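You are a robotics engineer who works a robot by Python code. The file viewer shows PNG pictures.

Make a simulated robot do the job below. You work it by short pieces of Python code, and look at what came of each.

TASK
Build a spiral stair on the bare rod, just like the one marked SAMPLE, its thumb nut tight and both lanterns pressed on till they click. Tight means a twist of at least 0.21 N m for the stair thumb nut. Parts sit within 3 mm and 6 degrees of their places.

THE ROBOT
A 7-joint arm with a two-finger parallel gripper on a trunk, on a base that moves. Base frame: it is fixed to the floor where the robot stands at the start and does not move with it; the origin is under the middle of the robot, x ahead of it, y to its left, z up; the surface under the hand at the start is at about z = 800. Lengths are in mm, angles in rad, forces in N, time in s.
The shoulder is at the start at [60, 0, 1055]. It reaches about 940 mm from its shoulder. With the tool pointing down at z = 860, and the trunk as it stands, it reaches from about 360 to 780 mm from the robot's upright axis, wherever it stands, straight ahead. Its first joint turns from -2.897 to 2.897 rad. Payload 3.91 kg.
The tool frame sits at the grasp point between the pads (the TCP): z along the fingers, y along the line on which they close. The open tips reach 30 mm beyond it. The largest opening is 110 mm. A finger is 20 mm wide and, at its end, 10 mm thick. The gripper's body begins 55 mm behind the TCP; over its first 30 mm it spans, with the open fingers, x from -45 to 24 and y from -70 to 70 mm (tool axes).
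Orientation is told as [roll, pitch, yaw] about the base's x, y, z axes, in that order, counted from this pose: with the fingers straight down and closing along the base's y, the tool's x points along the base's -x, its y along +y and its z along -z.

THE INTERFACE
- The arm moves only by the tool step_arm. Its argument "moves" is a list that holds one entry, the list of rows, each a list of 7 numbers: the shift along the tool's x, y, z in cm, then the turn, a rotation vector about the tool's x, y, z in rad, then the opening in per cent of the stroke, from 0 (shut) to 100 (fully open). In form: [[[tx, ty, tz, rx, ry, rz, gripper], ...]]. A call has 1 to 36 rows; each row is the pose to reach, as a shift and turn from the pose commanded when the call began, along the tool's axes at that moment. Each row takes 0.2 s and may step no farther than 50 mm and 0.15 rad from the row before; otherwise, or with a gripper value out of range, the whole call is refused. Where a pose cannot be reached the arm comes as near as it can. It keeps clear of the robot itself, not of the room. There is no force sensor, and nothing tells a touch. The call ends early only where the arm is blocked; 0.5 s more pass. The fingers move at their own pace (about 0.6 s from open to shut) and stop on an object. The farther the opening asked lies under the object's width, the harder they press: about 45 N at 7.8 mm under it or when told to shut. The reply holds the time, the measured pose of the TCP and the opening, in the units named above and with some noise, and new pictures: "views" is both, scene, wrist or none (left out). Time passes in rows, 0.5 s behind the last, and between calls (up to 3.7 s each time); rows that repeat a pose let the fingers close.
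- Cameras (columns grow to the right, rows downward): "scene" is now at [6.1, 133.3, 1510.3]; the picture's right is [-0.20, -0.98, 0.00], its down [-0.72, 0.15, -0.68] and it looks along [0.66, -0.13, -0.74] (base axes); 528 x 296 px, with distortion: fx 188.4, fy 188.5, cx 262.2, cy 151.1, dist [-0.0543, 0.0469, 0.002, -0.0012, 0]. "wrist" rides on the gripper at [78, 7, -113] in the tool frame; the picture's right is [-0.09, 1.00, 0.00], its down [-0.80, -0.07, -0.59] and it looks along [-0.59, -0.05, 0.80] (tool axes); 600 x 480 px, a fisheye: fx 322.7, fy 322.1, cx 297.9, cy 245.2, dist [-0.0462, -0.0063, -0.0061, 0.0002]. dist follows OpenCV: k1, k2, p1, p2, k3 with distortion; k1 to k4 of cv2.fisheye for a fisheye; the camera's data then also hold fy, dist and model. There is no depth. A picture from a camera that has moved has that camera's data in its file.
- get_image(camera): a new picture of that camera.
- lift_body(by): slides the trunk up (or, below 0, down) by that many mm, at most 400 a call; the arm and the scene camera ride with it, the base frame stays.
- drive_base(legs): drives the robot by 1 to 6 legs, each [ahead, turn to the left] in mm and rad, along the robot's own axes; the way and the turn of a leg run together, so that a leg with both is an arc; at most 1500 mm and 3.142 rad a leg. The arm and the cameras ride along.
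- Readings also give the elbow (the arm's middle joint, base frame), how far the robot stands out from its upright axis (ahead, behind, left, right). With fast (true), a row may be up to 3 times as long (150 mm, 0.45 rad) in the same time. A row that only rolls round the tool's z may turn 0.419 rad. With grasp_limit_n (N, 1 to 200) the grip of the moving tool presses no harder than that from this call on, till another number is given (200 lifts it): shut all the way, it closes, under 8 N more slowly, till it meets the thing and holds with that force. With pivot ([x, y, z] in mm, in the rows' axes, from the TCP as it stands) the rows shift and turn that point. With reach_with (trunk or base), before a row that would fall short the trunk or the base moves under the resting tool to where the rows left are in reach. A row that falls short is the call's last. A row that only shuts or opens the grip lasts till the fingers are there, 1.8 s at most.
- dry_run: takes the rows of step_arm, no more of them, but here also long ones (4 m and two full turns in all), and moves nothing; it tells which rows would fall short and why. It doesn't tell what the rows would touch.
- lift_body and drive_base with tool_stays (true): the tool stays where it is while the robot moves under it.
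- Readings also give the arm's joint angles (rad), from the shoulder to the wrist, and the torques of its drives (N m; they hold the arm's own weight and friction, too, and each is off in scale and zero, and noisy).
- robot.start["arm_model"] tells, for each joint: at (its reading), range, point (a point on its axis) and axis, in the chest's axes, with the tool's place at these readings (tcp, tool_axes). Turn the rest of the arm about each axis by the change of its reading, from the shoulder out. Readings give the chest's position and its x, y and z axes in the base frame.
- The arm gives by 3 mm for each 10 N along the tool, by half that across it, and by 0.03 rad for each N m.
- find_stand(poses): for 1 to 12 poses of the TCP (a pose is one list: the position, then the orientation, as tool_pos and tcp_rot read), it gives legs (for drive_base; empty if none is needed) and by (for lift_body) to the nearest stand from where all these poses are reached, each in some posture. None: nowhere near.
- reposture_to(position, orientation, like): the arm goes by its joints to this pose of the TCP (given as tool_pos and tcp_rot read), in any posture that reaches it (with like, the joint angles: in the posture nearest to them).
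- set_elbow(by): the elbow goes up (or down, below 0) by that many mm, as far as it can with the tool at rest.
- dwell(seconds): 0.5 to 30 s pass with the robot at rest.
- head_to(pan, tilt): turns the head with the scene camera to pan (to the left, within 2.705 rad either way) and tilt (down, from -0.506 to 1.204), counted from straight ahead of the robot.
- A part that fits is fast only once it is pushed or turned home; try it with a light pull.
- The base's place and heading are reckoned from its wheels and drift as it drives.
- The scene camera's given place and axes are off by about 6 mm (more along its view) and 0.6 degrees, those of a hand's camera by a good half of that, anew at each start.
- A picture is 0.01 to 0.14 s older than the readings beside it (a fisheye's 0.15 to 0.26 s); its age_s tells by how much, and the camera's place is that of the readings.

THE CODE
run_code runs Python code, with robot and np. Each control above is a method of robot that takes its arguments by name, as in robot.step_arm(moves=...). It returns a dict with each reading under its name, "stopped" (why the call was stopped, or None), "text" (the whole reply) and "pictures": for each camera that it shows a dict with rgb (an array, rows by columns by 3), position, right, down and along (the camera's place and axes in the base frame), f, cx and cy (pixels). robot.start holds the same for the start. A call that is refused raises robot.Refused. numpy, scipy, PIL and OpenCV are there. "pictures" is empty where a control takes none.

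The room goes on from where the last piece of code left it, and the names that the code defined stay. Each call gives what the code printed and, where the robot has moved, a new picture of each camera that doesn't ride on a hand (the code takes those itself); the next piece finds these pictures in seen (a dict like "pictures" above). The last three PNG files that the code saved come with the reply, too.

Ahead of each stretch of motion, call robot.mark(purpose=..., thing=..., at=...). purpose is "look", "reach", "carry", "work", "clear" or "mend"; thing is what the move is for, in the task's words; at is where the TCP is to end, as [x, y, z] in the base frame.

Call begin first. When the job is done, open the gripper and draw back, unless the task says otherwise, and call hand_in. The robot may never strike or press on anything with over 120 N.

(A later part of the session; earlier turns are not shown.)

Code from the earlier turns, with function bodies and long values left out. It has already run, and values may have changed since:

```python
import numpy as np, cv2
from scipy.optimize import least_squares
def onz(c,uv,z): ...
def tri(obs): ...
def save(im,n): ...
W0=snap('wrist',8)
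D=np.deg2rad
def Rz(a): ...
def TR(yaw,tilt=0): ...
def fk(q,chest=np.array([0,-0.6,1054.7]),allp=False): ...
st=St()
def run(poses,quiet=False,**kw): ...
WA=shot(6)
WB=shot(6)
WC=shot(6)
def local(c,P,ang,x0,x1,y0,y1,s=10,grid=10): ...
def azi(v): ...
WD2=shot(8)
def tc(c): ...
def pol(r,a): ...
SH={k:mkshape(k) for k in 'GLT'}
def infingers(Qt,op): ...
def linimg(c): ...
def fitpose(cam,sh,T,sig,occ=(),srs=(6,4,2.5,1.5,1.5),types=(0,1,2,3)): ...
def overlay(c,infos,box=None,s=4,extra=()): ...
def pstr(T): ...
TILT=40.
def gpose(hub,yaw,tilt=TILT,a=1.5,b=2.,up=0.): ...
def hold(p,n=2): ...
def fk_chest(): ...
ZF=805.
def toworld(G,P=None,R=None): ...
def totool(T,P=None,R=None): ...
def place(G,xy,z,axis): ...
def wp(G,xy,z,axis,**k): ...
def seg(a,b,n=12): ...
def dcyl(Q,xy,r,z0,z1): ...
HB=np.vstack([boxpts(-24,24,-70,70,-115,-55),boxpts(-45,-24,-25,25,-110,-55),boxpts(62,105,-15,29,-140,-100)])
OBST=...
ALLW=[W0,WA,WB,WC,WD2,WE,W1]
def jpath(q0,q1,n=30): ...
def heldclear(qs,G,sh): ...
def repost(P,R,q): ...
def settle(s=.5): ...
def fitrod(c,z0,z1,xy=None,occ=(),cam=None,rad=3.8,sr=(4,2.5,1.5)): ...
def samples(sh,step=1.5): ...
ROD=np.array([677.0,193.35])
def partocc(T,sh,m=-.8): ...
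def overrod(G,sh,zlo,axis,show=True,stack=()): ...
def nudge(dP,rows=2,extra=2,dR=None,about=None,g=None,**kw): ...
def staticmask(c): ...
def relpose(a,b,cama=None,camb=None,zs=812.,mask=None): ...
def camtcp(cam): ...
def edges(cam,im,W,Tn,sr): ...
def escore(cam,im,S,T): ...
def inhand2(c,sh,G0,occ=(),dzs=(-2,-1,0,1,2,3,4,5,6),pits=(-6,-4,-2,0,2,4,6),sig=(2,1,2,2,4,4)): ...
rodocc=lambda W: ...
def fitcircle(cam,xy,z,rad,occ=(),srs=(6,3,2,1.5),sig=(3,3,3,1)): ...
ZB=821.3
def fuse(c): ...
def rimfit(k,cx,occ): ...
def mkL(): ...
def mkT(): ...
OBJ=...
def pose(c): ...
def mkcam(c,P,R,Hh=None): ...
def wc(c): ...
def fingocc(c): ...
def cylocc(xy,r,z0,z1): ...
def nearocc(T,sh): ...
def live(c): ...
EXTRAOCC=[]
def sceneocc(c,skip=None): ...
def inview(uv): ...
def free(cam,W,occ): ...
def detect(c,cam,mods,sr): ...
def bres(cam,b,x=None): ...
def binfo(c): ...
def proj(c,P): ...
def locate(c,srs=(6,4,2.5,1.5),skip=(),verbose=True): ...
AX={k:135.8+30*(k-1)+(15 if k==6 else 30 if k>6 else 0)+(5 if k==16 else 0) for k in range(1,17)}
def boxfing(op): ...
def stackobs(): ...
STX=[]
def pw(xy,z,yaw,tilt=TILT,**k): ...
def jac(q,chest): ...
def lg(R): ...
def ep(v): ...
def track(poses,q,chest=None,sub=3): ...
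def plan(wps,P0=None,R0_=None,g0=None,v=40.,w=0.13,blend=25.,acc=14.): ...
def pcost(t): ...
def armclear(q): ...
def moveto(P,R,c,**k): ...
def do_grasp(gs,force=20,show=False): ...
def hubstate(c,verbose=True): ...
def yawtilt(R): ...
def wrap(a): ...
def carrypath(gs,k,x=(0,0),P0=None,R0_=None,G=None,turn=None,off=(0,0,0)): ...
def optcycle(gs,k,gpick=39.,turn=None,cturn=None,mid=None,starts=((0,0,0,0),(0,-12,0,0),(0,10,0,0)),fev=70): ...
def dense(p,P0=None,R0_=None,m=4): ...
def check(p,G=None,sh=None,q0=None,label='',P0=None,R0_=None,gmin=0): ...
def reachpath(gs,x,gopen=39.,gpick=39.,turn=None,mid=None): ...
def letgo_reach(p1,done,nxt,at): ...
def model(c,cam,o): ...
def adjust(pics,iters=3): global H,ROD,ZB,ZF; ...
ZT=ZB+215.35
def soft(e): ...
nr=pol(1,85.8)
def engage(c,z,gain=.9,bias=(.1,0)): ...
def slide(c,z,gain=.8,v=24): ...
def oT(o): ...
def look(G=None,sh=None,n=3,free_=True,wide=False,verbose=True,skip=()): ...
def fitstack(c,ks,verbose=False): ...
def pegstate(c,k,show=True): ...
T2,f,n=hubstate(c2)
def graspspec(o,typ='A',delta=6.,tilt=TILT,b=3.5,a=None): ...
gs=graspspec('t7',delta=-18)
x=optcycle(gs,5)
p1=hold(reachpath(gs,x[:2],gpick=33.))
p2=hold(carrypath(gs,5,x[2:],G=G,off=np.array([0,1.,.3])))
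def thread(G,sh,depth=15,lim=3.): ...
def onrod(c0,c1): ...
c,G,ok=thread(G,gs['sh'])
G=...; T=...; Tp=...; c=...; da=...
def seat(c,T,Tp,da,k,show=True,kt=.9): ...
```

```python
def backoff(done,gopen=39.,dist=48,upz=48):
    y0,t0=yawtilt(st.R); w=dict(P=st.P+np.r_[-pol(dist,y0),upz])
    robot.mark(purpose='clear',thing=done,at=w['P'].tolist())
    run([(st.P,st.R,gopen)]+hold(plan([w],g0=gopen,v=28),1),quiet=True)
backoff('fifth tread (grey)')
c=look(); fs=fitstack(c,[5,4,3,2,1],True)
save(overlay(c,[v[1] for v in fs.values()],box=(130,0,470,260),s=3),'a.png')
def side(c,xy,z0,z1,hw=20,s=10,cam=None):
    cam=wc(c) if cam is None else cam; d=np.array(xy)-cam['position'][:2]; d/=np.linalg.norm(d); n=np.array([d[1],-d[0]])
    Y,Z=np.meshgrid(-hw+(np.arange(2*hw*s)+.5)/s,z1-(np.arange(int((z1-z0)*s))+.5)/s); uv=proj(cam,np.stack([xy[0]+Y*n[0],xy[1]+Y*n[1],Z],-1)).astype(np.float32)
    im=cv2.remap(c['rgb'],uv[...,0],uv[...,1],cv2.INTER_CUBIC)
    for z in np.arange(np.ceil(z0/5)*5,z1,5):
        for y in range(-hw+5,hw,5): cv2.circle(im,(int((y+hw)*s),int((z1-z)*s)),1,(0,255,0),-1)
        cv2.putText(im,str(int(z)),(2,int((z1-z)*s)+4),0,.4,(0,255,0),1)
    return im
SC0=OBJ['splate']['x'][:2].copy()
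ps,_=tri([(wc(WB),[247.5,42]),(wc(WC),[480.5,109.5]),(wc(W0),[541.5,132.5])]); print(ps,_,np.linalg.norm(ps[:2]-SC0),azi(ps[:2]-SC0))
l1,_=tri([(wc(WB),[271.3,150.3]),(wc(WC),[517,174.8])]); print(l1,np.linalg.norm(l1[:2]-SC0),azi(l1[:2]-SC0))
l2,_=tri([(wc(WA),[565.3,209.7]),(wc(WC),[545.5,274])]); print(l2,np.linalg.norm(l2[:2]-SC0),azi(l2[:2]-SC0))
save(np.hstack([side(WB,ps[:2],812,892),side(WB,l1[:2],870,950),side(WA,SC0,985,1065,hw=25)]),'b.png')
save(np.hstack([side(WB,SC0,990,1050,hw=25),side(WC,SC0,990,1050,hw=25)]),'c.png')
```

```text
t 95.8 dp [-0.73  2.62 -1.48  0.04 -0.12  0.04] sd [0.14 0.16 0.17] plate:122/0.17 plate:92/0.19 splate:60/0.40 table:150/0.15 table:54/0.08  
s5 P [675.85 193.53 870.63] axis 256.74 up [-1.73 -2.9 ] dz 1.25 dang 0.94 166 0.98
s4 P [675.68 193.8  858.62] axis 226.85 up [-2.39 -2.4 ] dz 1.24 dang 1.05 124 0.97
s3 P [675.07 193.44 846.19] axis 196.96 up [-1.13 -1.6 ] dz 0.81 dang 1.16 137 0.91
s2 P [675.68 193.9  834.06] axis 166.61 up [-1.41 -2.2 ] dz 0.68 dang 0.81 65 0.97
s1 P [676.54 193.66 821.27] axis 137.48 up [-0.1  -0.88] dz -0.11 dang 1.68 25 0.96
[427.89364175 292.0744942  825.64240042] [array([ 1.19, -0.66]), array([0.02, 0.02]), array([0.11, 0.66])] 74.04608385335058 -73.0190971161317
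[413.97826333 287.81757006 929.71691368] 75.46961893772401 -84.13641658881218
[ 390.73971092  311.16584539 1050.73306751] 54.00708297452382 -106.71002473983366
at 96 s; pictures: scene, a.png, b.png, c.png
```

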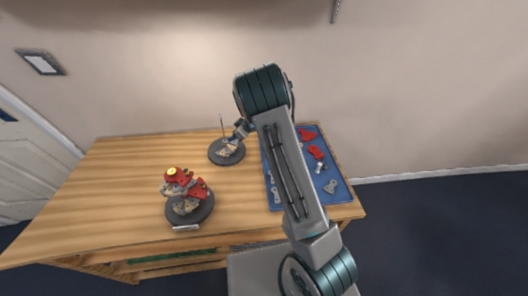

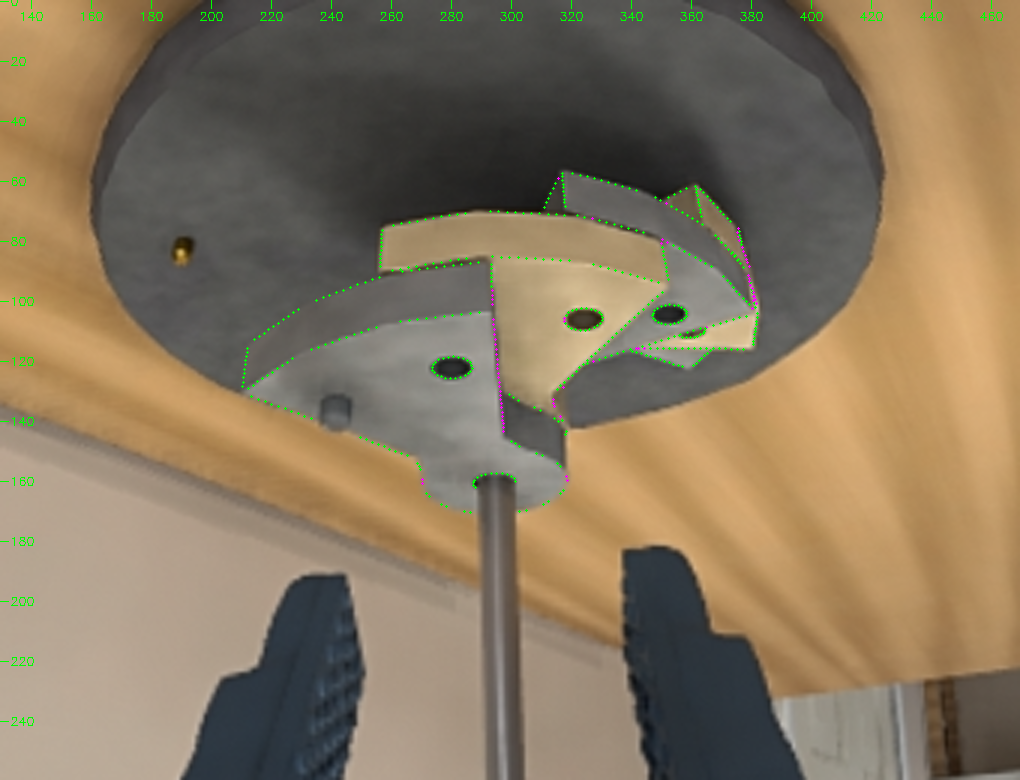

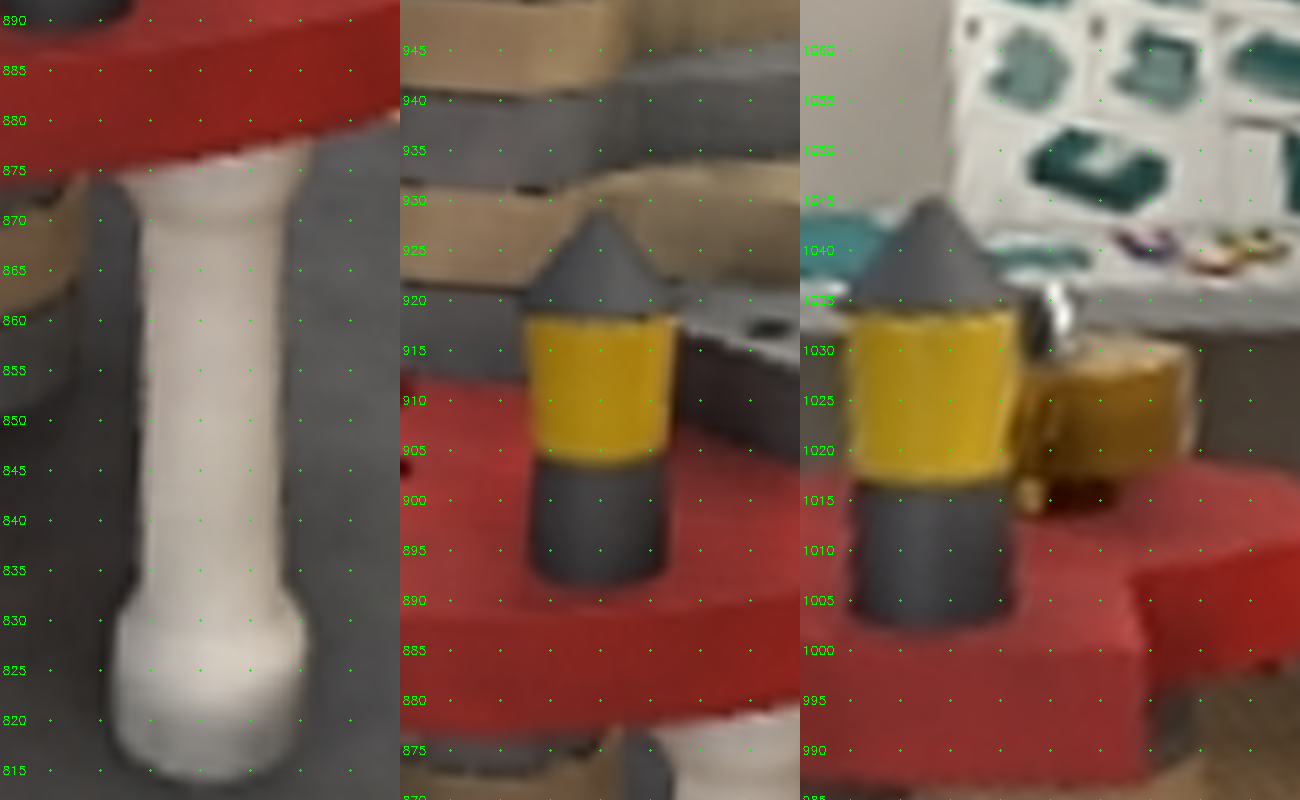

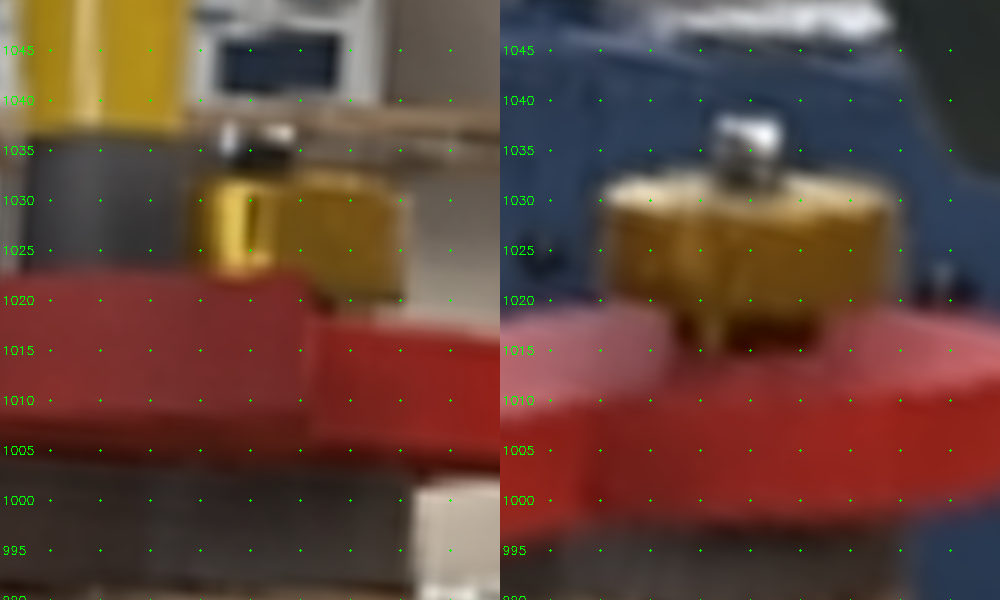

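```python
REV={'post':dict(prof=[(0,9.5),(7,9.5),(10.5,7.1),(50,7.1),(55,9.5),(60,9.5)],sil=[(1,6.5),(13,48),(56,59.5)],circ=[(0,9.5),(60,9.5)]),
     'lamp':dict(prof=[(0,7),(12,7),(12.5,6.4),(26,7.5),(26.1,8.2),(27,8.2),(36.5,.8)],sil=[(1,11),(14,25),(28,35)],circ=[(0,7),(12.4,6.45),(26.1,8.1)]),
     'nut':dict(prof=[(0,7.5),(6,7.5),(6.01,15),(17,15)],sil=[(1,5.5),(7,16)],circ=[(6,15),(17,15),(17,3.7),(0,7.5)]),
     'peg':dict(prof=[(0,2.7),(4.8,2.7),(6.5,1.5)],sil=[(.5,4.5)],circ=[(0,2.7)])}
def inrev(rv,Q,m=.15):
    pr=np.array(rv['prof']); return (Q[...,2]>pr[0,0]+m)&(Q[...,2]<pr[-1,0]-m)&(np.hypot(Q[...,0],Q[...,1])<np.interp(Q[...,2],pr[:,0],pr[:,1])-m)
def revsamples(cam,rv,T,occ):
    o=T[1].T@(cam['position']-T[0]); Dh=np.hypot(o[0],o[1]); a0=np.arctan2(o[1],o[0]); pr=np.array(rv['prof']); X=[];Tn=[]
    for z0,z1 in rv['sil']:
        for z in np.arange(z0,z1,.6):
            r=np.interp(z,pr[:,0],pr[:,1]); sl=(np.interp(z+.1,pr[:,0],pr[:,1])-np.interp(z-.1,pr[:,0],pr[:,1]))/.2; cs=(r+sl*(o[2]-z))/Dh
            if abs(cs)<.9:
                for s in (-1,1): e=np.array([np.cos(a0+s*np.arccos(cs)),np.sin(a0+s*np.arccos(cs))]); X.append([*(r*e),z]); Tn.append([*(sl*e),1])
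    for z,r in rv['circ']:
        for a in np.arange(0,2*np.pi,max(.7/r,.08)): X.append([r*np.cos(a),r*np.sin(a),z]); Tn.append([-np.sin(a),np.cos(a),0])
    X=np.array(X);Tn=np.array(Tn); d=o-X; L=np.linalg.norm(d,axis=1,keepdims=True); Q=X[:,None]+(d/L)[:,None]*np.arange(.5,70,.4)[None,:,None]
    v=~inrev(rv,Q).any(1)&free(cam,X@T[1].T+T[0],occ); return X[v],Tn[v]
def fitrev(views,rv,T,sig,srs=(6,4,2.5,1.5,1.5)):
    """views: (cam, occluders). sig: x,y,z in mm; tilts in deg"""
    P0,R0_=T; x=np.zeros(5); sig=np.array(sig,float); ims=[linimg(v[0]) for v in views]
    TT=lambda x:(P0+R0_@x[:3],R0_@ep(D(np.r_[x[3:],0])))
    for sr in srs:
        P,R=TT(x); B=[]
        for (cam,occ),im in zip(views,ims):
            X,Tn=revsamples(cam,rv,(P,R),occ)
            if len(X)>5: B.append((cam,X,*edges(cam,im,X@R.T+P,Tn@R.T,sr)))
        k=max(.8,sr/2.5)
        def f(x):
            P,R=TT(x); r=np.concatenate([((proj(cam,X@R.T+P)-e)*nn).sum(1)*wt/.7 for cam,X,e,nn,wt in B]); return np.r_[np.sign(r)*k*np.sqrt(np.log1p((r/k)**2)),x/sig]
        s=least_squares(f,x); x=s.x
    P,R=TT(x); sd=np.sqrt(np.diag(np.linalg.inv(s.jac.T@s.jac))); infos=[]
    for cam,X,e,nn,wt in B:
        uv=proj(cam,X@R.T+P); res=((uv-e)*nn).sum(1); ok=wt>.3; infos.append(dict(uv=uv,ok=ok&(np.abs(res)<.7),x=x,sd=sd,n=int(ok.sum()),mad=round(float(np.median(np.abs(res[ok]))),2),inl=round(float((np.abs(res[ok])<.7).mean()),2),X=X,res=res))
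    return (P,R),infos
def revocc(rv,T): return lambda W: inrev(rv,(W-T[0])@T[1],-.5)
I=np.eye(3); print(onz(wc(W0),np.array([234,165.5]),ZF+60),onz(wc(W0),np.array([[212.7,165.3],[219.3,181.3]]),ZF+31),onz(wc(W0),np.array([279.7,77.6]),ZF+17))
RT={}; ims=[]
for n_,rv,xy,vs in (('post','post',onz(wc(W0),np.array([234,165.5]),ZF+60)[:2],(W0,WD2)),('lampA','lamp',onz(wc(W0),np.array([212.7,165.]),ZF+28)[:2],(W0,)),('lampB','lamp',onz(wc(W0),np.array([219.5,181]),ZF+28)[:2],(W0,WD2)),('nut','nut',onz(wc(W0),np.array([279.7,77.6]),ZF+17)[:2],(W0,))):
    T_,ii=fitrev([(wc(k),[]) for k in vs],REV[rv],(np.r_[xy,ZF],I),[3,3,.2,.05,.05],srs=(3,2,1.5)); RT[n_]=T_; print(n_,T_[0].round(1),[(i['n'],i['mad'],i['inl']) for i in ii])
    for k,i in zip(vs,ii): u=i['uv'].mean(0).astype(int); u=np.maximum(u,45); ims.append(overlay(k,[i],box=(u[0]-45,u[1]-45,u[0]+45,u[1]+45),s=4))
vs=[k for k in ALLW if k.get('B') and k['t'] in (8,23.6,63.6,77.4,92.3,95.8)]
T_,ii=fitrev([(wc(k),[fingocc(k)]) for k in vs],REV['peg'],(np.r_[ROD+pol(75,-53.2),ZB],I),[2,2,.2,.05,.05],srs=(4,2.5,1.5)); PEG2=T_[0]; print('peg2',PEG2.round(2),np.linalg.norm(PEG2[:2]-ROD),azi(PEG2[:2]-ROD),[(i['n'],i['mad'],i['inl']) for i in ii])
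save(np.vstack([np.hstack(ims[:3]),np.hstack(ims[3:6])]),'a.png')
```

```text
[ 462.24620577 -215.08270215  864.2787923 ] [[ 468.79612929 -253.3089584   835.2787923 ]
 [ 495.28833951 -248.72796109  835.2787923 ]] [ 357.5834362  -145.15297933  821.2787923 ]
post [ 462.1 -215.1  804.6] [(244, 0.25, 0.84), (117, 0.18, 1.0)]
lampA [ 471.  -254.8  804.3] [(160, 0.14, 0.96)]
lampB [ 497.1 -249.5  804.2] [(162, 0.36, 0.86), (193, 0.22, 0.96)]
nut [ 358.  -145.7  804.2] [(179, 0.18, 0.88)]
peg2 [720.87 134.39 821.53] 74.7817456836817 -52.9140990531865 [(28, 0.62, 0.57), (29, 0.34, 0.97), (29, 0.42, 0.69), (29, 0.4, 0.76), (28, 0.21, 0.79), (29, 0.19, 1.0)]
at 96 s; pictures: a.png
```

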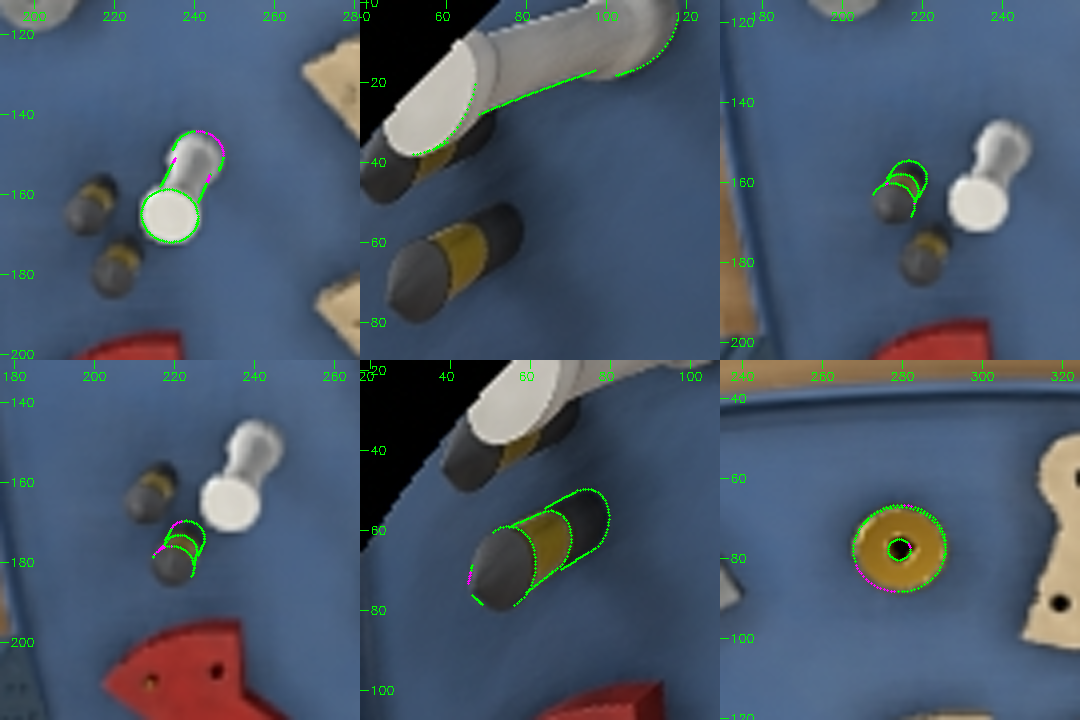

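```python
OBST['post']=[(RT['post'][0][:2],10,800,865),(RT['lampA'][0][:2],8,800,841),(RT['lampB'][0][:2],8,800,841)]; OBST['rod']=[(ROD,4,800,ZT)]
def vpose(xy,ztip,yaw,tilt=0,**k):
    R=TR(yaw,tilt); return dict(P=np.r_[xy,ztip]-30*R[:,2],R=R,**k)
pp=RT['post'][0]
for yp in (40,60,80):
    p1=hold(plan([vpose((575,10),925,50,20,b=90,g=36),vpose(pp[:2]+[3,12],ZF+95,yp,0,b=25),vpose(pp[:2],ZF+68,yp,0,v=16)]))
    q=check(p1,label='reach')
    P0=vpose(pp[:2],ZF+43,yp)
    p2=hold(plan([vpose(pp[:2],ZF+105,yp,b=35),vpose(PEG2[:2]+[-12,-50],ZB+105,92,b=40),vpose(PEG2[:2],ZB+90,95,b=15),vpose(PEG2[:2],ZB+43+22,95,v=14)],P0=P0['P'],R0_=P0['R'],g0=17.))
    q=check(p2,q0=q,label='carry',P0=P0['P'],R0_=P0['R'])
```

```text
reach 17 rows; end q [-0.21  0.72 -0.91  2.    0.79  0.82 -1.86] max step 0.13 ik err 0.2 limit margin 0.56 (j4) {}
     fing-post . . . . . . . . . 72 44 34 26 15 12 12 12
carry 19 rows; end q [-0.49  1.08 -0.67  1.    0.62  1.24 -1.75] max step 0.14 ik err 0.3 limit margin 0.56 (j4) {'arm-rod': (43, 16), 'wrist-rod': (22, 16), 'hand-wall': (57, 15)}
     fing-stack . . . . . . . . . . 92 66 45 29 19 9 8 8 8
     fing-post 0 0 17 39 55 85 . . . . . . . . . . . . .
     body-rod . . . . . . . . . . . 84 53 28 20 20 20 20 20
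reach 17 rows; end q [-0.17  0.68 -0.85  2.    0.73  0.79 -2.16] max step 0.13 ik err 0.2 limit margin 0.57 (j4) {}
     fing-post . . . . . . . . . 77 48 35 27 16 12 12 12
carry 19 rows; end q [-0.5   1.08 -0.68  1.    0.63  1.24 -1.75] max step 0.14 ik err 0.3 limit margin 0.56 (j4) {'arm-rod': (43, 18), 'wrist-rod': (22, 16), 'hand-wall': (57, 15)}
     fing-stack . . . . . . . . . . 93 66 45 29 19 9 8 8 8
     fing-post 0 0 17 39 54 82 . . . . . . . . . . . . .
     body-rod . . . . . . . . . . . 84 53 28 20 20 20 20 20
reach 17 rows; end q [-0.13  0.66 -0.79  2.    0.67  0.77 -2.47] max step 0.13 ik err 0.2 limit margin 0.54 (j7) {}
     fing-post . . . . . . . . . 77 47 35 27 16 12 12 12
carry 19 rows; end q [-0.5   1.09 -0.69  1.    0.64  1.24 -1.76] max step 0.14 ik err 0.4 limit margin 0.51 (j7) {'arm-rod': (43, 18), 'wrist-rod': (22, 16), 'hand-wall': (57, 15)}
     fing-stack . . . . . . . . . . 93 67 45 29 19 9 8 8 8
     fing-post 0 0 17 39 52 78 . . . . . . . . . . . . .
     body-rod . . . . . . . . . . . 84 53 28 20 20 20 20 20
at 96 s; pictures: none, as the robot has not moved
```

```python
def hpose(pt,yaw,tilt,dep,**k):
    """tool pose with point pt on the tool's axis, dep mm behind the tips"""
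    R=TR(yaw,tilt); return dict(P=np.array(pt,float)-(30-dep)*R[:,2],R=R,**k)
head=pp+[0,0,57.5]; gp=hpose(head,60,15,13)
p1=hold(plan([vpose((575,10),925,55,25,b=90,g=36),hpose(head+[2,10,52],60,15,13,b=25),hpose(head+[0,0,24],60,15,13,v=16)])); q=check(p1,label='reach')
hd2=PEG2+[0,0,57.5]
p2=hold(plan([hpose(head+[0,0,60],60,15,13,b=35),hpose(hd2+[-8,-55,58],92,15,13,b=40),hpose(hd2+[0,0,42],95,15,13,b=15),hpose(hd2+[0,0,20],95,15,13,v=14)],P0=gp['P'],R0_=gp['R'],g0=17.)); check(p2,q0=q,label='carry',P0=gp['P'],R0_=gp['R'])
robot.mark(purpose='reach',thing='white post',at=gp['P'].tolist())
run(p1); c=look()
T_,ii=fitrev([(wc(c),[fingocc(c)])],REV['post'],RT['post'],[2,2,.3,.1,.1]); print(T_[0].round(2),ii[0]['inl'],ii[0]['mad'],ii[0]['sd'].round(2))
infos=ii
for n_ in ('lampA','lampB'):
    try:
        Tl,i2=fitrev([(wc(c),[fingocc(c),revocc(REV['post'],T_)])],REV['lamp'],RT[n_],[2,2,.3,.1,.1]); print(n_,Tl[0].round(2),i2[0]['inl'],i2[0]['n']); infos=infos+i2
        if i2[0]['inl']>.8 and i2[0]['n']>60: RT[n_]=Tl
    except Exception as e: print(n_,'not seen')
save(overlay(c,infos,box=(120,10,420,260),s=4),'a.png')
```

```text
reach 17 rows; end q [ 0.01  0.67 -0.77  2.    0.94  0.94 -2.42] max step 0.11 ik err 0.2 limit margin 0.55 (j4) {}
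     fing-post . . . . . . . . . 79 49 35 26 15 12 12 12
carry 19 rows; end q [-0.38  1.06 -0.58  1.03  0.81  1.26 -1.9 ] max step 0.14 ik err 0.3 limit margin 0.55 (j7) {'arm-wall': (59, 14), 'wrist-rod': (57, 18), 'hand-wall': (54, 15)}
     fing-stack . . . . . . . . . . 95 69 48 30 21 10 7 7 7
     fing-post -1 -1 16 37 54 83 . . . . . . . . . . . . .
t 99.3 pos [ 460.4 -218.6  903.5] err [0.5 0.3 1. ] rot err [-0.15 -0.17 -0.19] open 40.5 stopped None
   q [0.014, 0.67, -0.77, 1.998, 0.942, 0.93, -2.421] tau [-0.53, -11.66, -6.01, -4.16, 0.16, 0.23, -0.09] chest [0.0, 0.7, 1055.9]
t 99.3 dp [-1.04 -0.13 -1.59  0.03  0.04  0.03] sd [0.11 0.1  0.13] t1:213/0.13 t2:197/0.15 t3:129/0.23 t4:142/0.19 t5:76/0.09 t6:167/0.14 t12:89/0.15 L:303/0.12 T:282/0.28  
[ 462.52 -214.9   804.41] 0.68 0.34 [0.12 0.16 0.23 0.08 0.08]
lampA [ 470.98 -254.54  804.28] 0.93 160
lampB [ 497.02 -249.58  804.14] 0.92 160
at 99 s; pictures: scene, a.png
```

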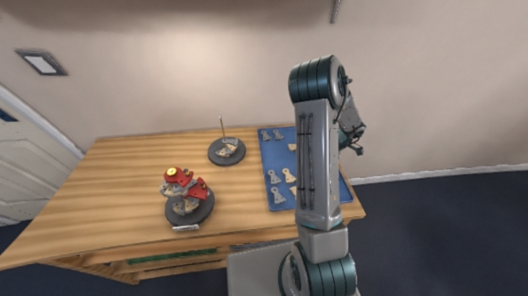

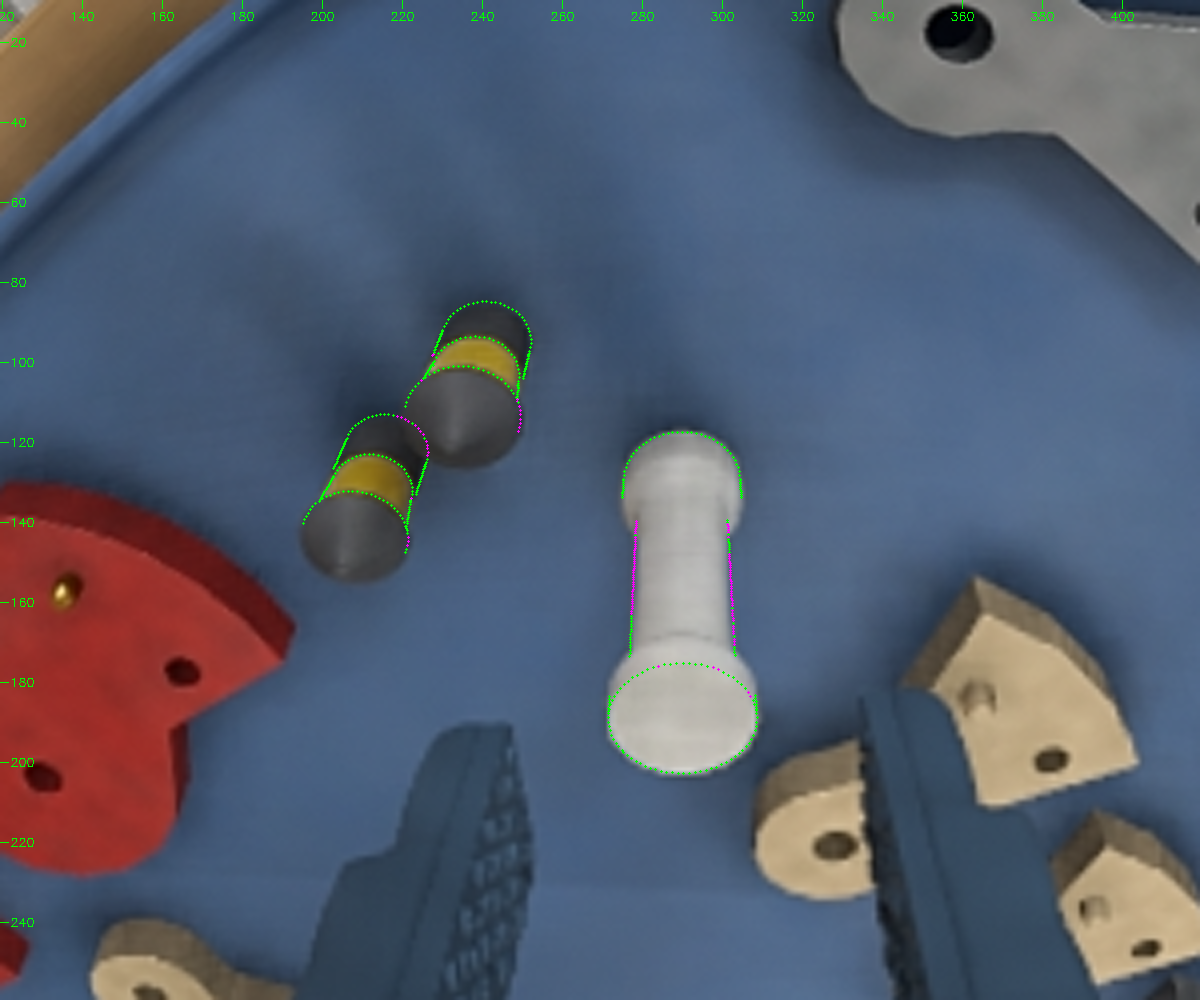

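```python
REV['post']['prof']=[(0,9.5),(7,9.5),(10.5,6.7),(50,6.7),(54,9.5),(60,9.5)]
T_,ii=fitrev([(wc(c),[fingocc(c)])],REV['post'],T_,[2,2,.3,.1,.1]); print(T_[0].round(2),ii[0]['inl'],ii[0]['mad'])
gp=hpose(T_[0]+[0,0,57.5],60,15,13); p=hold(plan([moveto(gp['P'],gp['R'],c)],v=12),1)
r=run(p+[(p[-1][0],p[-1][1],0.)],grasp_limit_n=18); EXTRAOCC[0]=(-1,st.last['t'],EXTRAOCC[0][2])
def revhand(c,rv,G0,sig=(1.5,1.5,1.5,3,3),srs=(6,4,2.5,1.5,1.5)):
    Gk,ii=fitrev([(tc(c),[lambda W:infingers(W,c['open']+1.5)])],rv,G0,sig,srs); return Gk,ii[0]
c=look(verbose=False); G0=totool(T_,*pose(c)); GP,i=revhand(c,REV['post'],G0); Tw=toworld(GP,*pose(c)); print(GP[0].round(2),i['x'].round(2),i['sd'].round(2),i['inl'],pstr(Tw))
save(overlay(c,[i],box=(220,100,370,260),s=5),'a.png')
def rplace(G,pt,yaw,tilt,**k):
    """tool pose that puts the round part's foot at pt, the part upright, the hand at about yaw and tilt"""
    R=TR(yaw,tilt); u=R@G[1][:,2]; v=np.cross(u,[0,0,1.]); R=ep(v)@R; return dict(P=np.array(pt,float)-R@G[0],R=R,**k)
p2=hold(plan([dict(P=st.P+[0,0,60],b=35),rplace(GP,PEG2+[-8,-55,58],92,15,b=40),rplace(GP,PEG2+[0,0,42],95,15,b=15),rplace(GP,PEG2+[0,0,22],95,15,v=14)]))
OBST['post']=OBST['post'][1:]; check(p2,label='carry',gmin=18)
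assert i['inl']>.7 and 16<st.last['opening']<20
robot.mark(purpose='carry',thing='white post',at=rplace(GP,PEG2,95,15)['P'].tolist())
run(p2); c=look(); GP,i=revhand(c,REV['post'],GP,(1,1,1,2,2)); Tw=toworld(GP,*pose(c)); print(i['x'].round(2),i['inl'],pstr(Tw))
Tg,ig=fitrev([(wc(c),[fingocc(c),revocc(REV['post'],Tw)])],REV['peg'],(PEG2,I),[1,1,.1,.01,.01],srs=(3,2,1.5)); print('peg',Tg[0].round(2),ig[0]['n'],ig[0]['inl'])
save(overlay(c,[i]+ig+binfo(c),box=(150,30,450,270),s=4),'b.png')
```

```text
[ 462.51 -214.91  804.42] 0.96 0.22
t 101.9 pos [ 460.8 -220.1  878.7] err [-0.3 -1.3 -1. ] rot err [-0.32  0.16 -0.06] open 18.3 stopped None
   q [0.033, 0.724, -0.745, 1.991, 0.99, 0.911, -2.459] tau [0.22, -11.72, -5.94, -4.05, 0.07, 0.5, -0.06] chest [0.2, 0.6, 1055.7]
[12.79  0.22 72.69] [ 0.1   1.14 -0.48 -0.16  0.54] [0.15 0.21 0.34 0.17 0.14] 0.9 P [ 462.61 -213.77  803.94] axis 360.00 up [0.6  0.12]
carry 19 rows; end q [-0.38  1.06 -0.59  1.04  0.82  1.26 -1.91] max step 0.14 ik err 0.3 limit margin 0.55 (j7) {'wrist-rod': (59, 18), 'hand-wall': (55, 18)}
     fing-stack . . . . . . . . . . . 73 51 32 22 12 8 8 8
     fing-post 19 25 44 66 85 . . . . . . . . . . . . . .
t 105.8 pos [721.6 127.7 915.8] err [ 0.3 -0.  -1.2] rot err [-0.04  0.03 -0.18] open 18.3 stopped None
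   q [-0.379, 1.058, -0.585, 1.038, 0.815, 1.258, -1.909] tau [-0.57, -17.79, -5.49, -5.11, 0.17, 0.2, -0.08] chest [0.0, 0.8, 1056.2]
t 105.8 dp [-0.97  0.84 -2.59  0.02  0.04 -0.01] sd [0.18 0.16 0.16] plate:123/0.20 splate:40/0.39 table:82/0.17  
[-0.24 -0.75  0.96  0.08 -0.38] 0.9 P [719.93 134.47 841.06] axis 34.89 up [-0.17 -0.23]
peg [720.43 134.41 821.52] 29 0.79
at 106 s; pictures: scene, a.png, b.png
```

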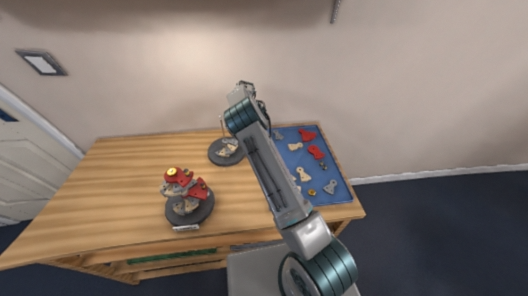

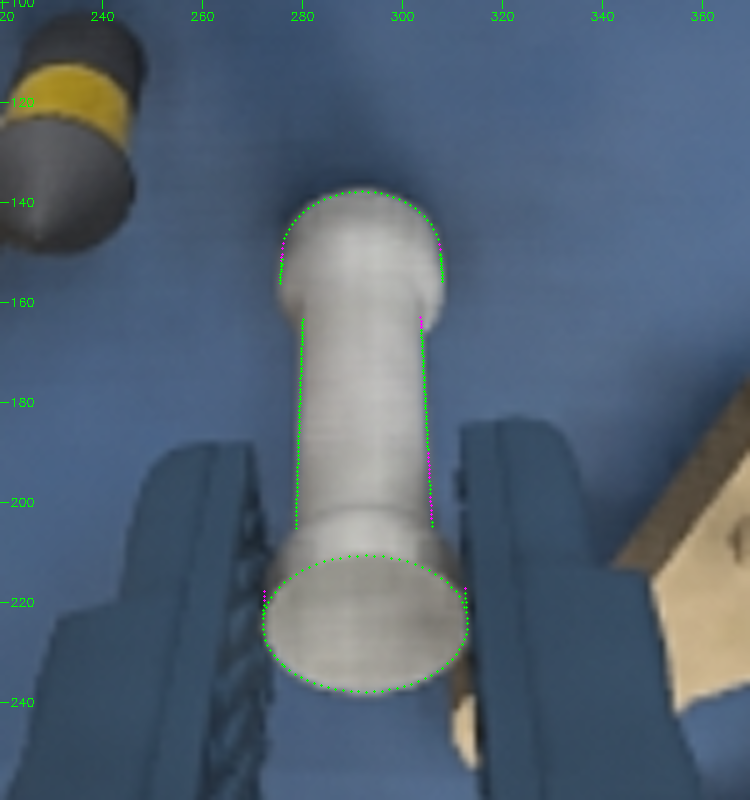

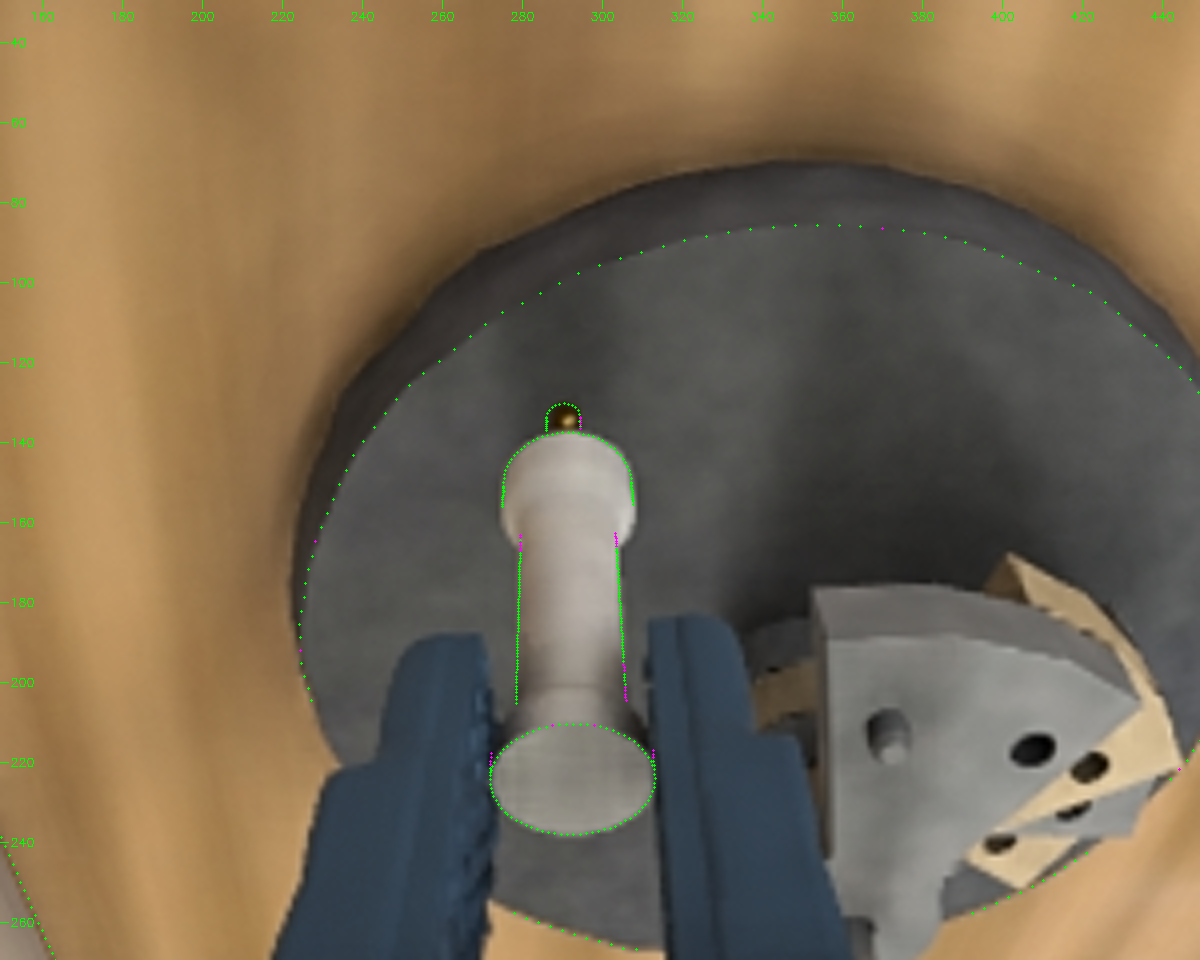

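```python
e=np.array([.5,-.45,0]); h=840.46-ZB; z0=pose(c)[0][2]; c0=c
run(hold(plan([dict(P=st.P+e+[0,0,-h+9],v=10,b=2),dict(P=st.P+e+[0,0,-h-.3],v=3.5)],acc=8),1))
c=look(free_=False); G2,i=revhand(c,REV['post'],GP,(1,1,1,2,2)); Tw=toworld(G2,*pose(c)); print(i['x'].round(2),i['inl'],pstr(Tw),'hand went down',z0-pose(c)[0][2],'of',h)
save(overlay(c,[i]+binfo(c),box=(150,30,450,270),s=4),'b.png')
```

```text
t 107.1 pos [722.7 128.4 897.5] err [ 0.9  1.1 -0.2] rot err [-0.04  0.03 -0.18] open 18.3 stopped None
   q [-0.374, 1.079, -0.571, 1.044, 0.819, 1.23, -1.92] tau [0.02, -17.4, -4.89, -5.51, 0.29, 0.13, -0.09] chest [0.1, 0.8, 1056.2]
t 107.1 dp [-1.8   1.03 -1.81  0.03  0.07 -0.02] sd [0.16 0.13 0.15] plate:92/0.18 splate:34/0.49 table:76/0.18  
[-0.2  -0.37  0.1  -0.34  0.16] 0.89 P [720.37 134.22 823.62] axis 34.92 up [-0.25  0.15] hand went down 17.529871364093424 of 19.07923493286387
at 107 s; pictures: scene, b.png
```

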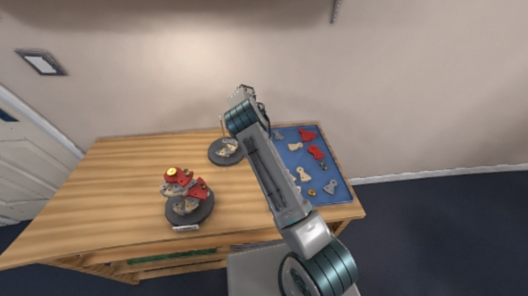

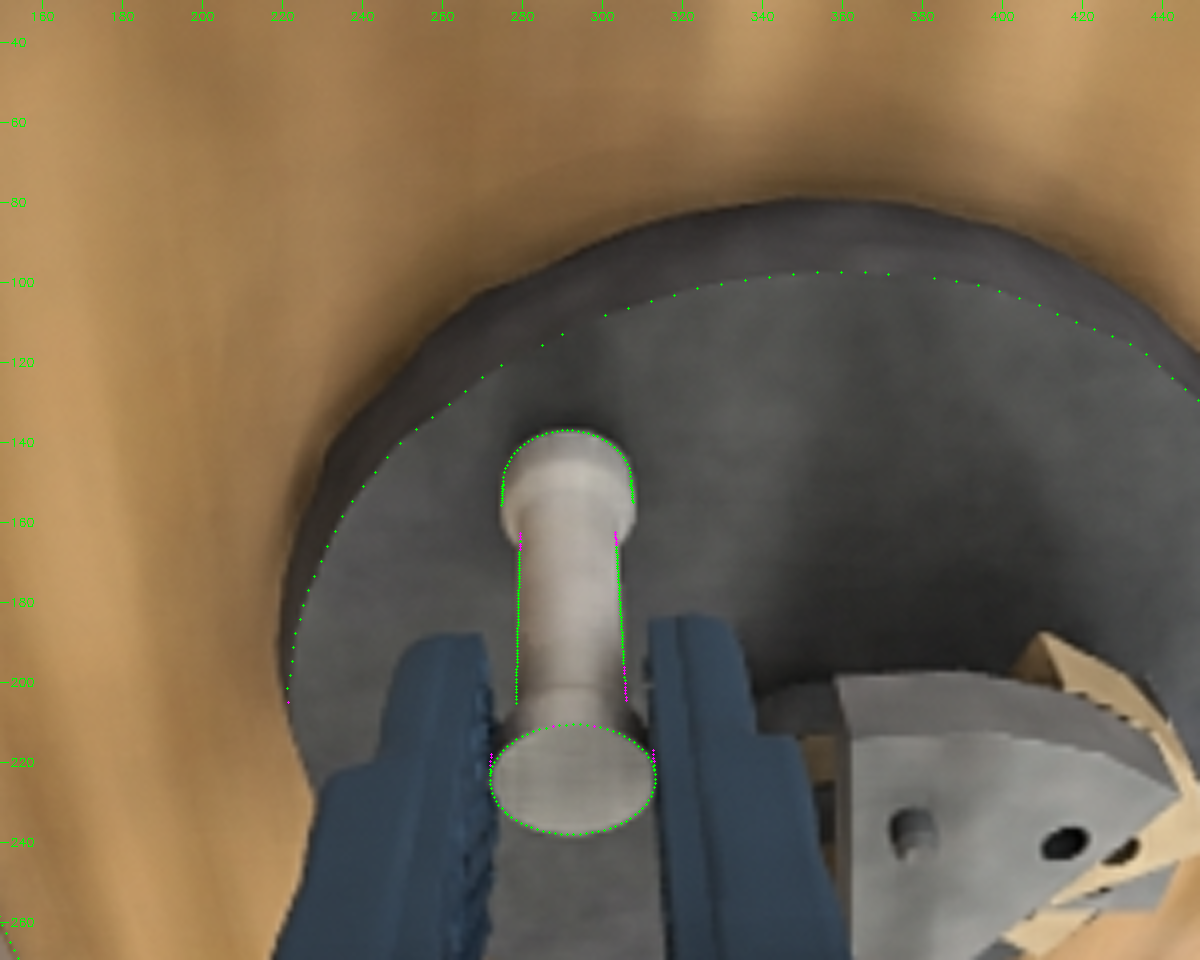

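```python
nudge([0,0,-1.8],rows=1,extra=1)
c=look(free_=False,verbose=False); G2,i=revhand(c,REV['post'],G2,(1,1,1,2,2)); Tw=toworld(G2,*pose(c)); print(i['x'].round(2),i['inl'],pstr(Tw),'hand went down',z0-pose(c)[0][2],'of',h)
RT['post']=(np.r_[PEG2[:2],ZB],I); STX.append((PEG2[:2],10,ZB,ZB+60)); EXTRAOCC.append((st.last['t']+.1,1e9,cylocc(PEG2[:2],10.5,ZB,ZB+61)))
def clear(qs,chest=None):
    chest=fk_chest() if chest is None else chest; out={}
    for k,q in enumerate(qs):
        P,R,J=fk(q[:7],chest,True)
        parts=[('arm',seg(J[1],J[3]),70),('arm',seg(J[3],J[5],20),65),('wrist',seg(J[5],P-R[:,2]*135,5),50),('hand',HB@R.T+P,0)]
        for n_,Q in parts and [(p_[0],p_[1:]) for p_ in parts]:
            Q,r=Q; ds={o:min(dcyl(Q,*c).min() for c in cs)-r for o,cs in OBST.items() if cs}; ds['wall']=(918+(Q[:,1]-901.5)*.0752-Q[:,0]).min()-r; ds['table']=Q[:,2].min()-r-822
            for o,d in ds.items():
                if d<out.get((n_,o),(1e9,))[0]: out[(n_,o)]=(round(float(d)),k)
    return {f'{a}-{b}':v for (a,b),v in out.items() if v[0]<60}
gs=graspspec('L',delta=0,b=3,a=-1.2)
def reach_from_post(x):
    return [(st.P,st.R,25.)]+plan([dict(P=st.P+[0,-12,48],b=25,v=25),pw((728,-50),925,60+x[0],28+x[1],b=90,g=39),dict(P=gs['P']+[0,0,50],R=gs['R'],b=28),dict(P=gs['P']+[0,0,17],v=16)],g0=25.)
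p1=hold(reach_from_post([0,0])); q=check(p1,label='reach')
p2=hold(carrypath(gs,6,(0,0),gs['P'],gs['R'])); q=check(p2,gs['G'],gs['sh'],q,'carry',gs['P'],gs['R'])
p3=plan([wp(gs['G'],ROD,ZB+60,AX[6])],P0=p2[-1][0],R0_=p2[-1][1],g0=0.); q=check(p3,None,None,q,'down',p2[-1][0],p2[-1][1],gmin=31)
```

```text
t 107.6 pos [722.  127.3 895.2] err [ 0.2  0.  -0.7] rot err [-0.1   0.03 -0.18] open 18.3 stopped None
   q [-0.374, 1.08, -0.571, 1.044, 0.82, 1.229, -1.92] tau [0.0, -17.25, -4.88, -5.82, 0.21, 0.32, -0.07] chest [0.1, 0.8, 1056.2]
[ 0.01  0.03 -0.07 -0.03  0.05] 0.88 P [720.34 134.32 822.8 ] axis 34.94 up [-0.24  0.19] hand went down 18.276453740759166 of 19.07923493286387
reach 20 rows; end q [ 0.21  1.11 -0.51  1.25  1.47  0.92 -1.84] max step 0.07 ik err 0.2 limit margin 0.72 (j6) {'wrist-rod': (59, 0), 'hand-wall': (59, 8)}
     fing-stack 3 3 4 13 29 45 68 93 . . . . . . . . . . . .
     fing-tray 41 43 52 70 85 91 93 95 94 89 81 69 56 44 34 22 8 1 1 1
carry 21 rows; end q [-0.22  1.02 -0.35  0.68  0.91  1.83 -2.05] max step 0.10 ik err 0.3 limit margin 0.15 (j6) {'arm-wall': (40, 14), 'wrist-wall': (55, 14)}
     fing-rod . . . . . . . . . . . . . 80 52 29 22 18 14 14 14
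     fing-tray -11 -4 18 41 60 78 96 . . . . . . . . . . . . . .
     held-rod . . . . . . . . . . . . . 78 46 19 17 16 13 13 13
     held-tray -11 -7 15 38 57 75 93 . . . . . . . . . . . . . .
down 7 rows; end q [-0.24  1.15 -0.34  0.88  0.91  1.59 -2.27] max step 0.06 ik err 0.2 limit margin 0.19 (j6) {'arm-wall': (42, 6), 'wrist-rod': (43, 4), 'wrist-wall': (57, 6)}
     fing-rod 12 12 12 12 12 12 12
     fing-stack . . 95 56 23 5 2
     body-rod 82 67 41 11 7 7 7
at 108 s; pictures: scene
```

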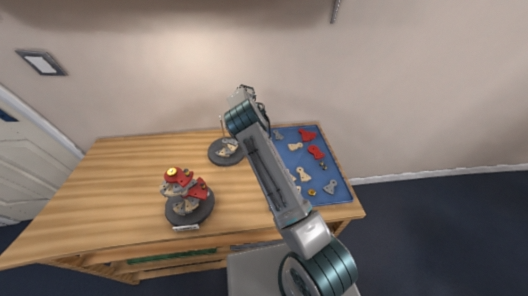

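```python
letgo_reach(p1,'white post','wide red landing',gs['P'])
c=look(); T_,i=fitpose(wc(c),SH['L'],oT('L'),[1,1,.3,.05,.05,1],sceneocc(c,'L'),srs=(3,2,1.5)); print(pstr(T_),i['mad'],i['inl'])
save(overlay(c,[i],box=(130,20,470,230),s=4),'a.png')
im=local(wc(c),T_[0]+[0,0,12],azi(T_[1][:,0]),-20,95,-60,60,9)
for p_ in SH['L']['poly']: cv2.circle(im,(int((p_[0]+20)*9),int((60-p_[1])*9)),3,(0,255,255),1)
save(im,'b.png')
```

```text
t 112.3 pos [ 740.1 -240.1  852.3] err [ 0.5 -0.8 -1.4] rot err [-0.06  0.23  0.11] open 42.3 stopped None
   q [0.213, 1.11, -0.503, 1.244, 1.457, 0.915, -1.834] tau [-0.34, -17.66, -5.26, -5.38, 0.39, 0.32, -0.05] chest [-0.2, 0.4, 1055.8]
t 112.3 dp [ 0.51 -1.46 -1.07  0.02 -0.02  0.04] sd [0.11 0.16 0.13] t12:143/0.18 t13:214/0.21 t14:243/0.15 L:301/0.35 plate:53/0.09 table:177/0.13  
P [ 749.29 -234.71  804.27] axis 205.83 up [-0.01  0.01] 0.17 0.9
at 112 s; pictures: scene, a.png, b.png
```

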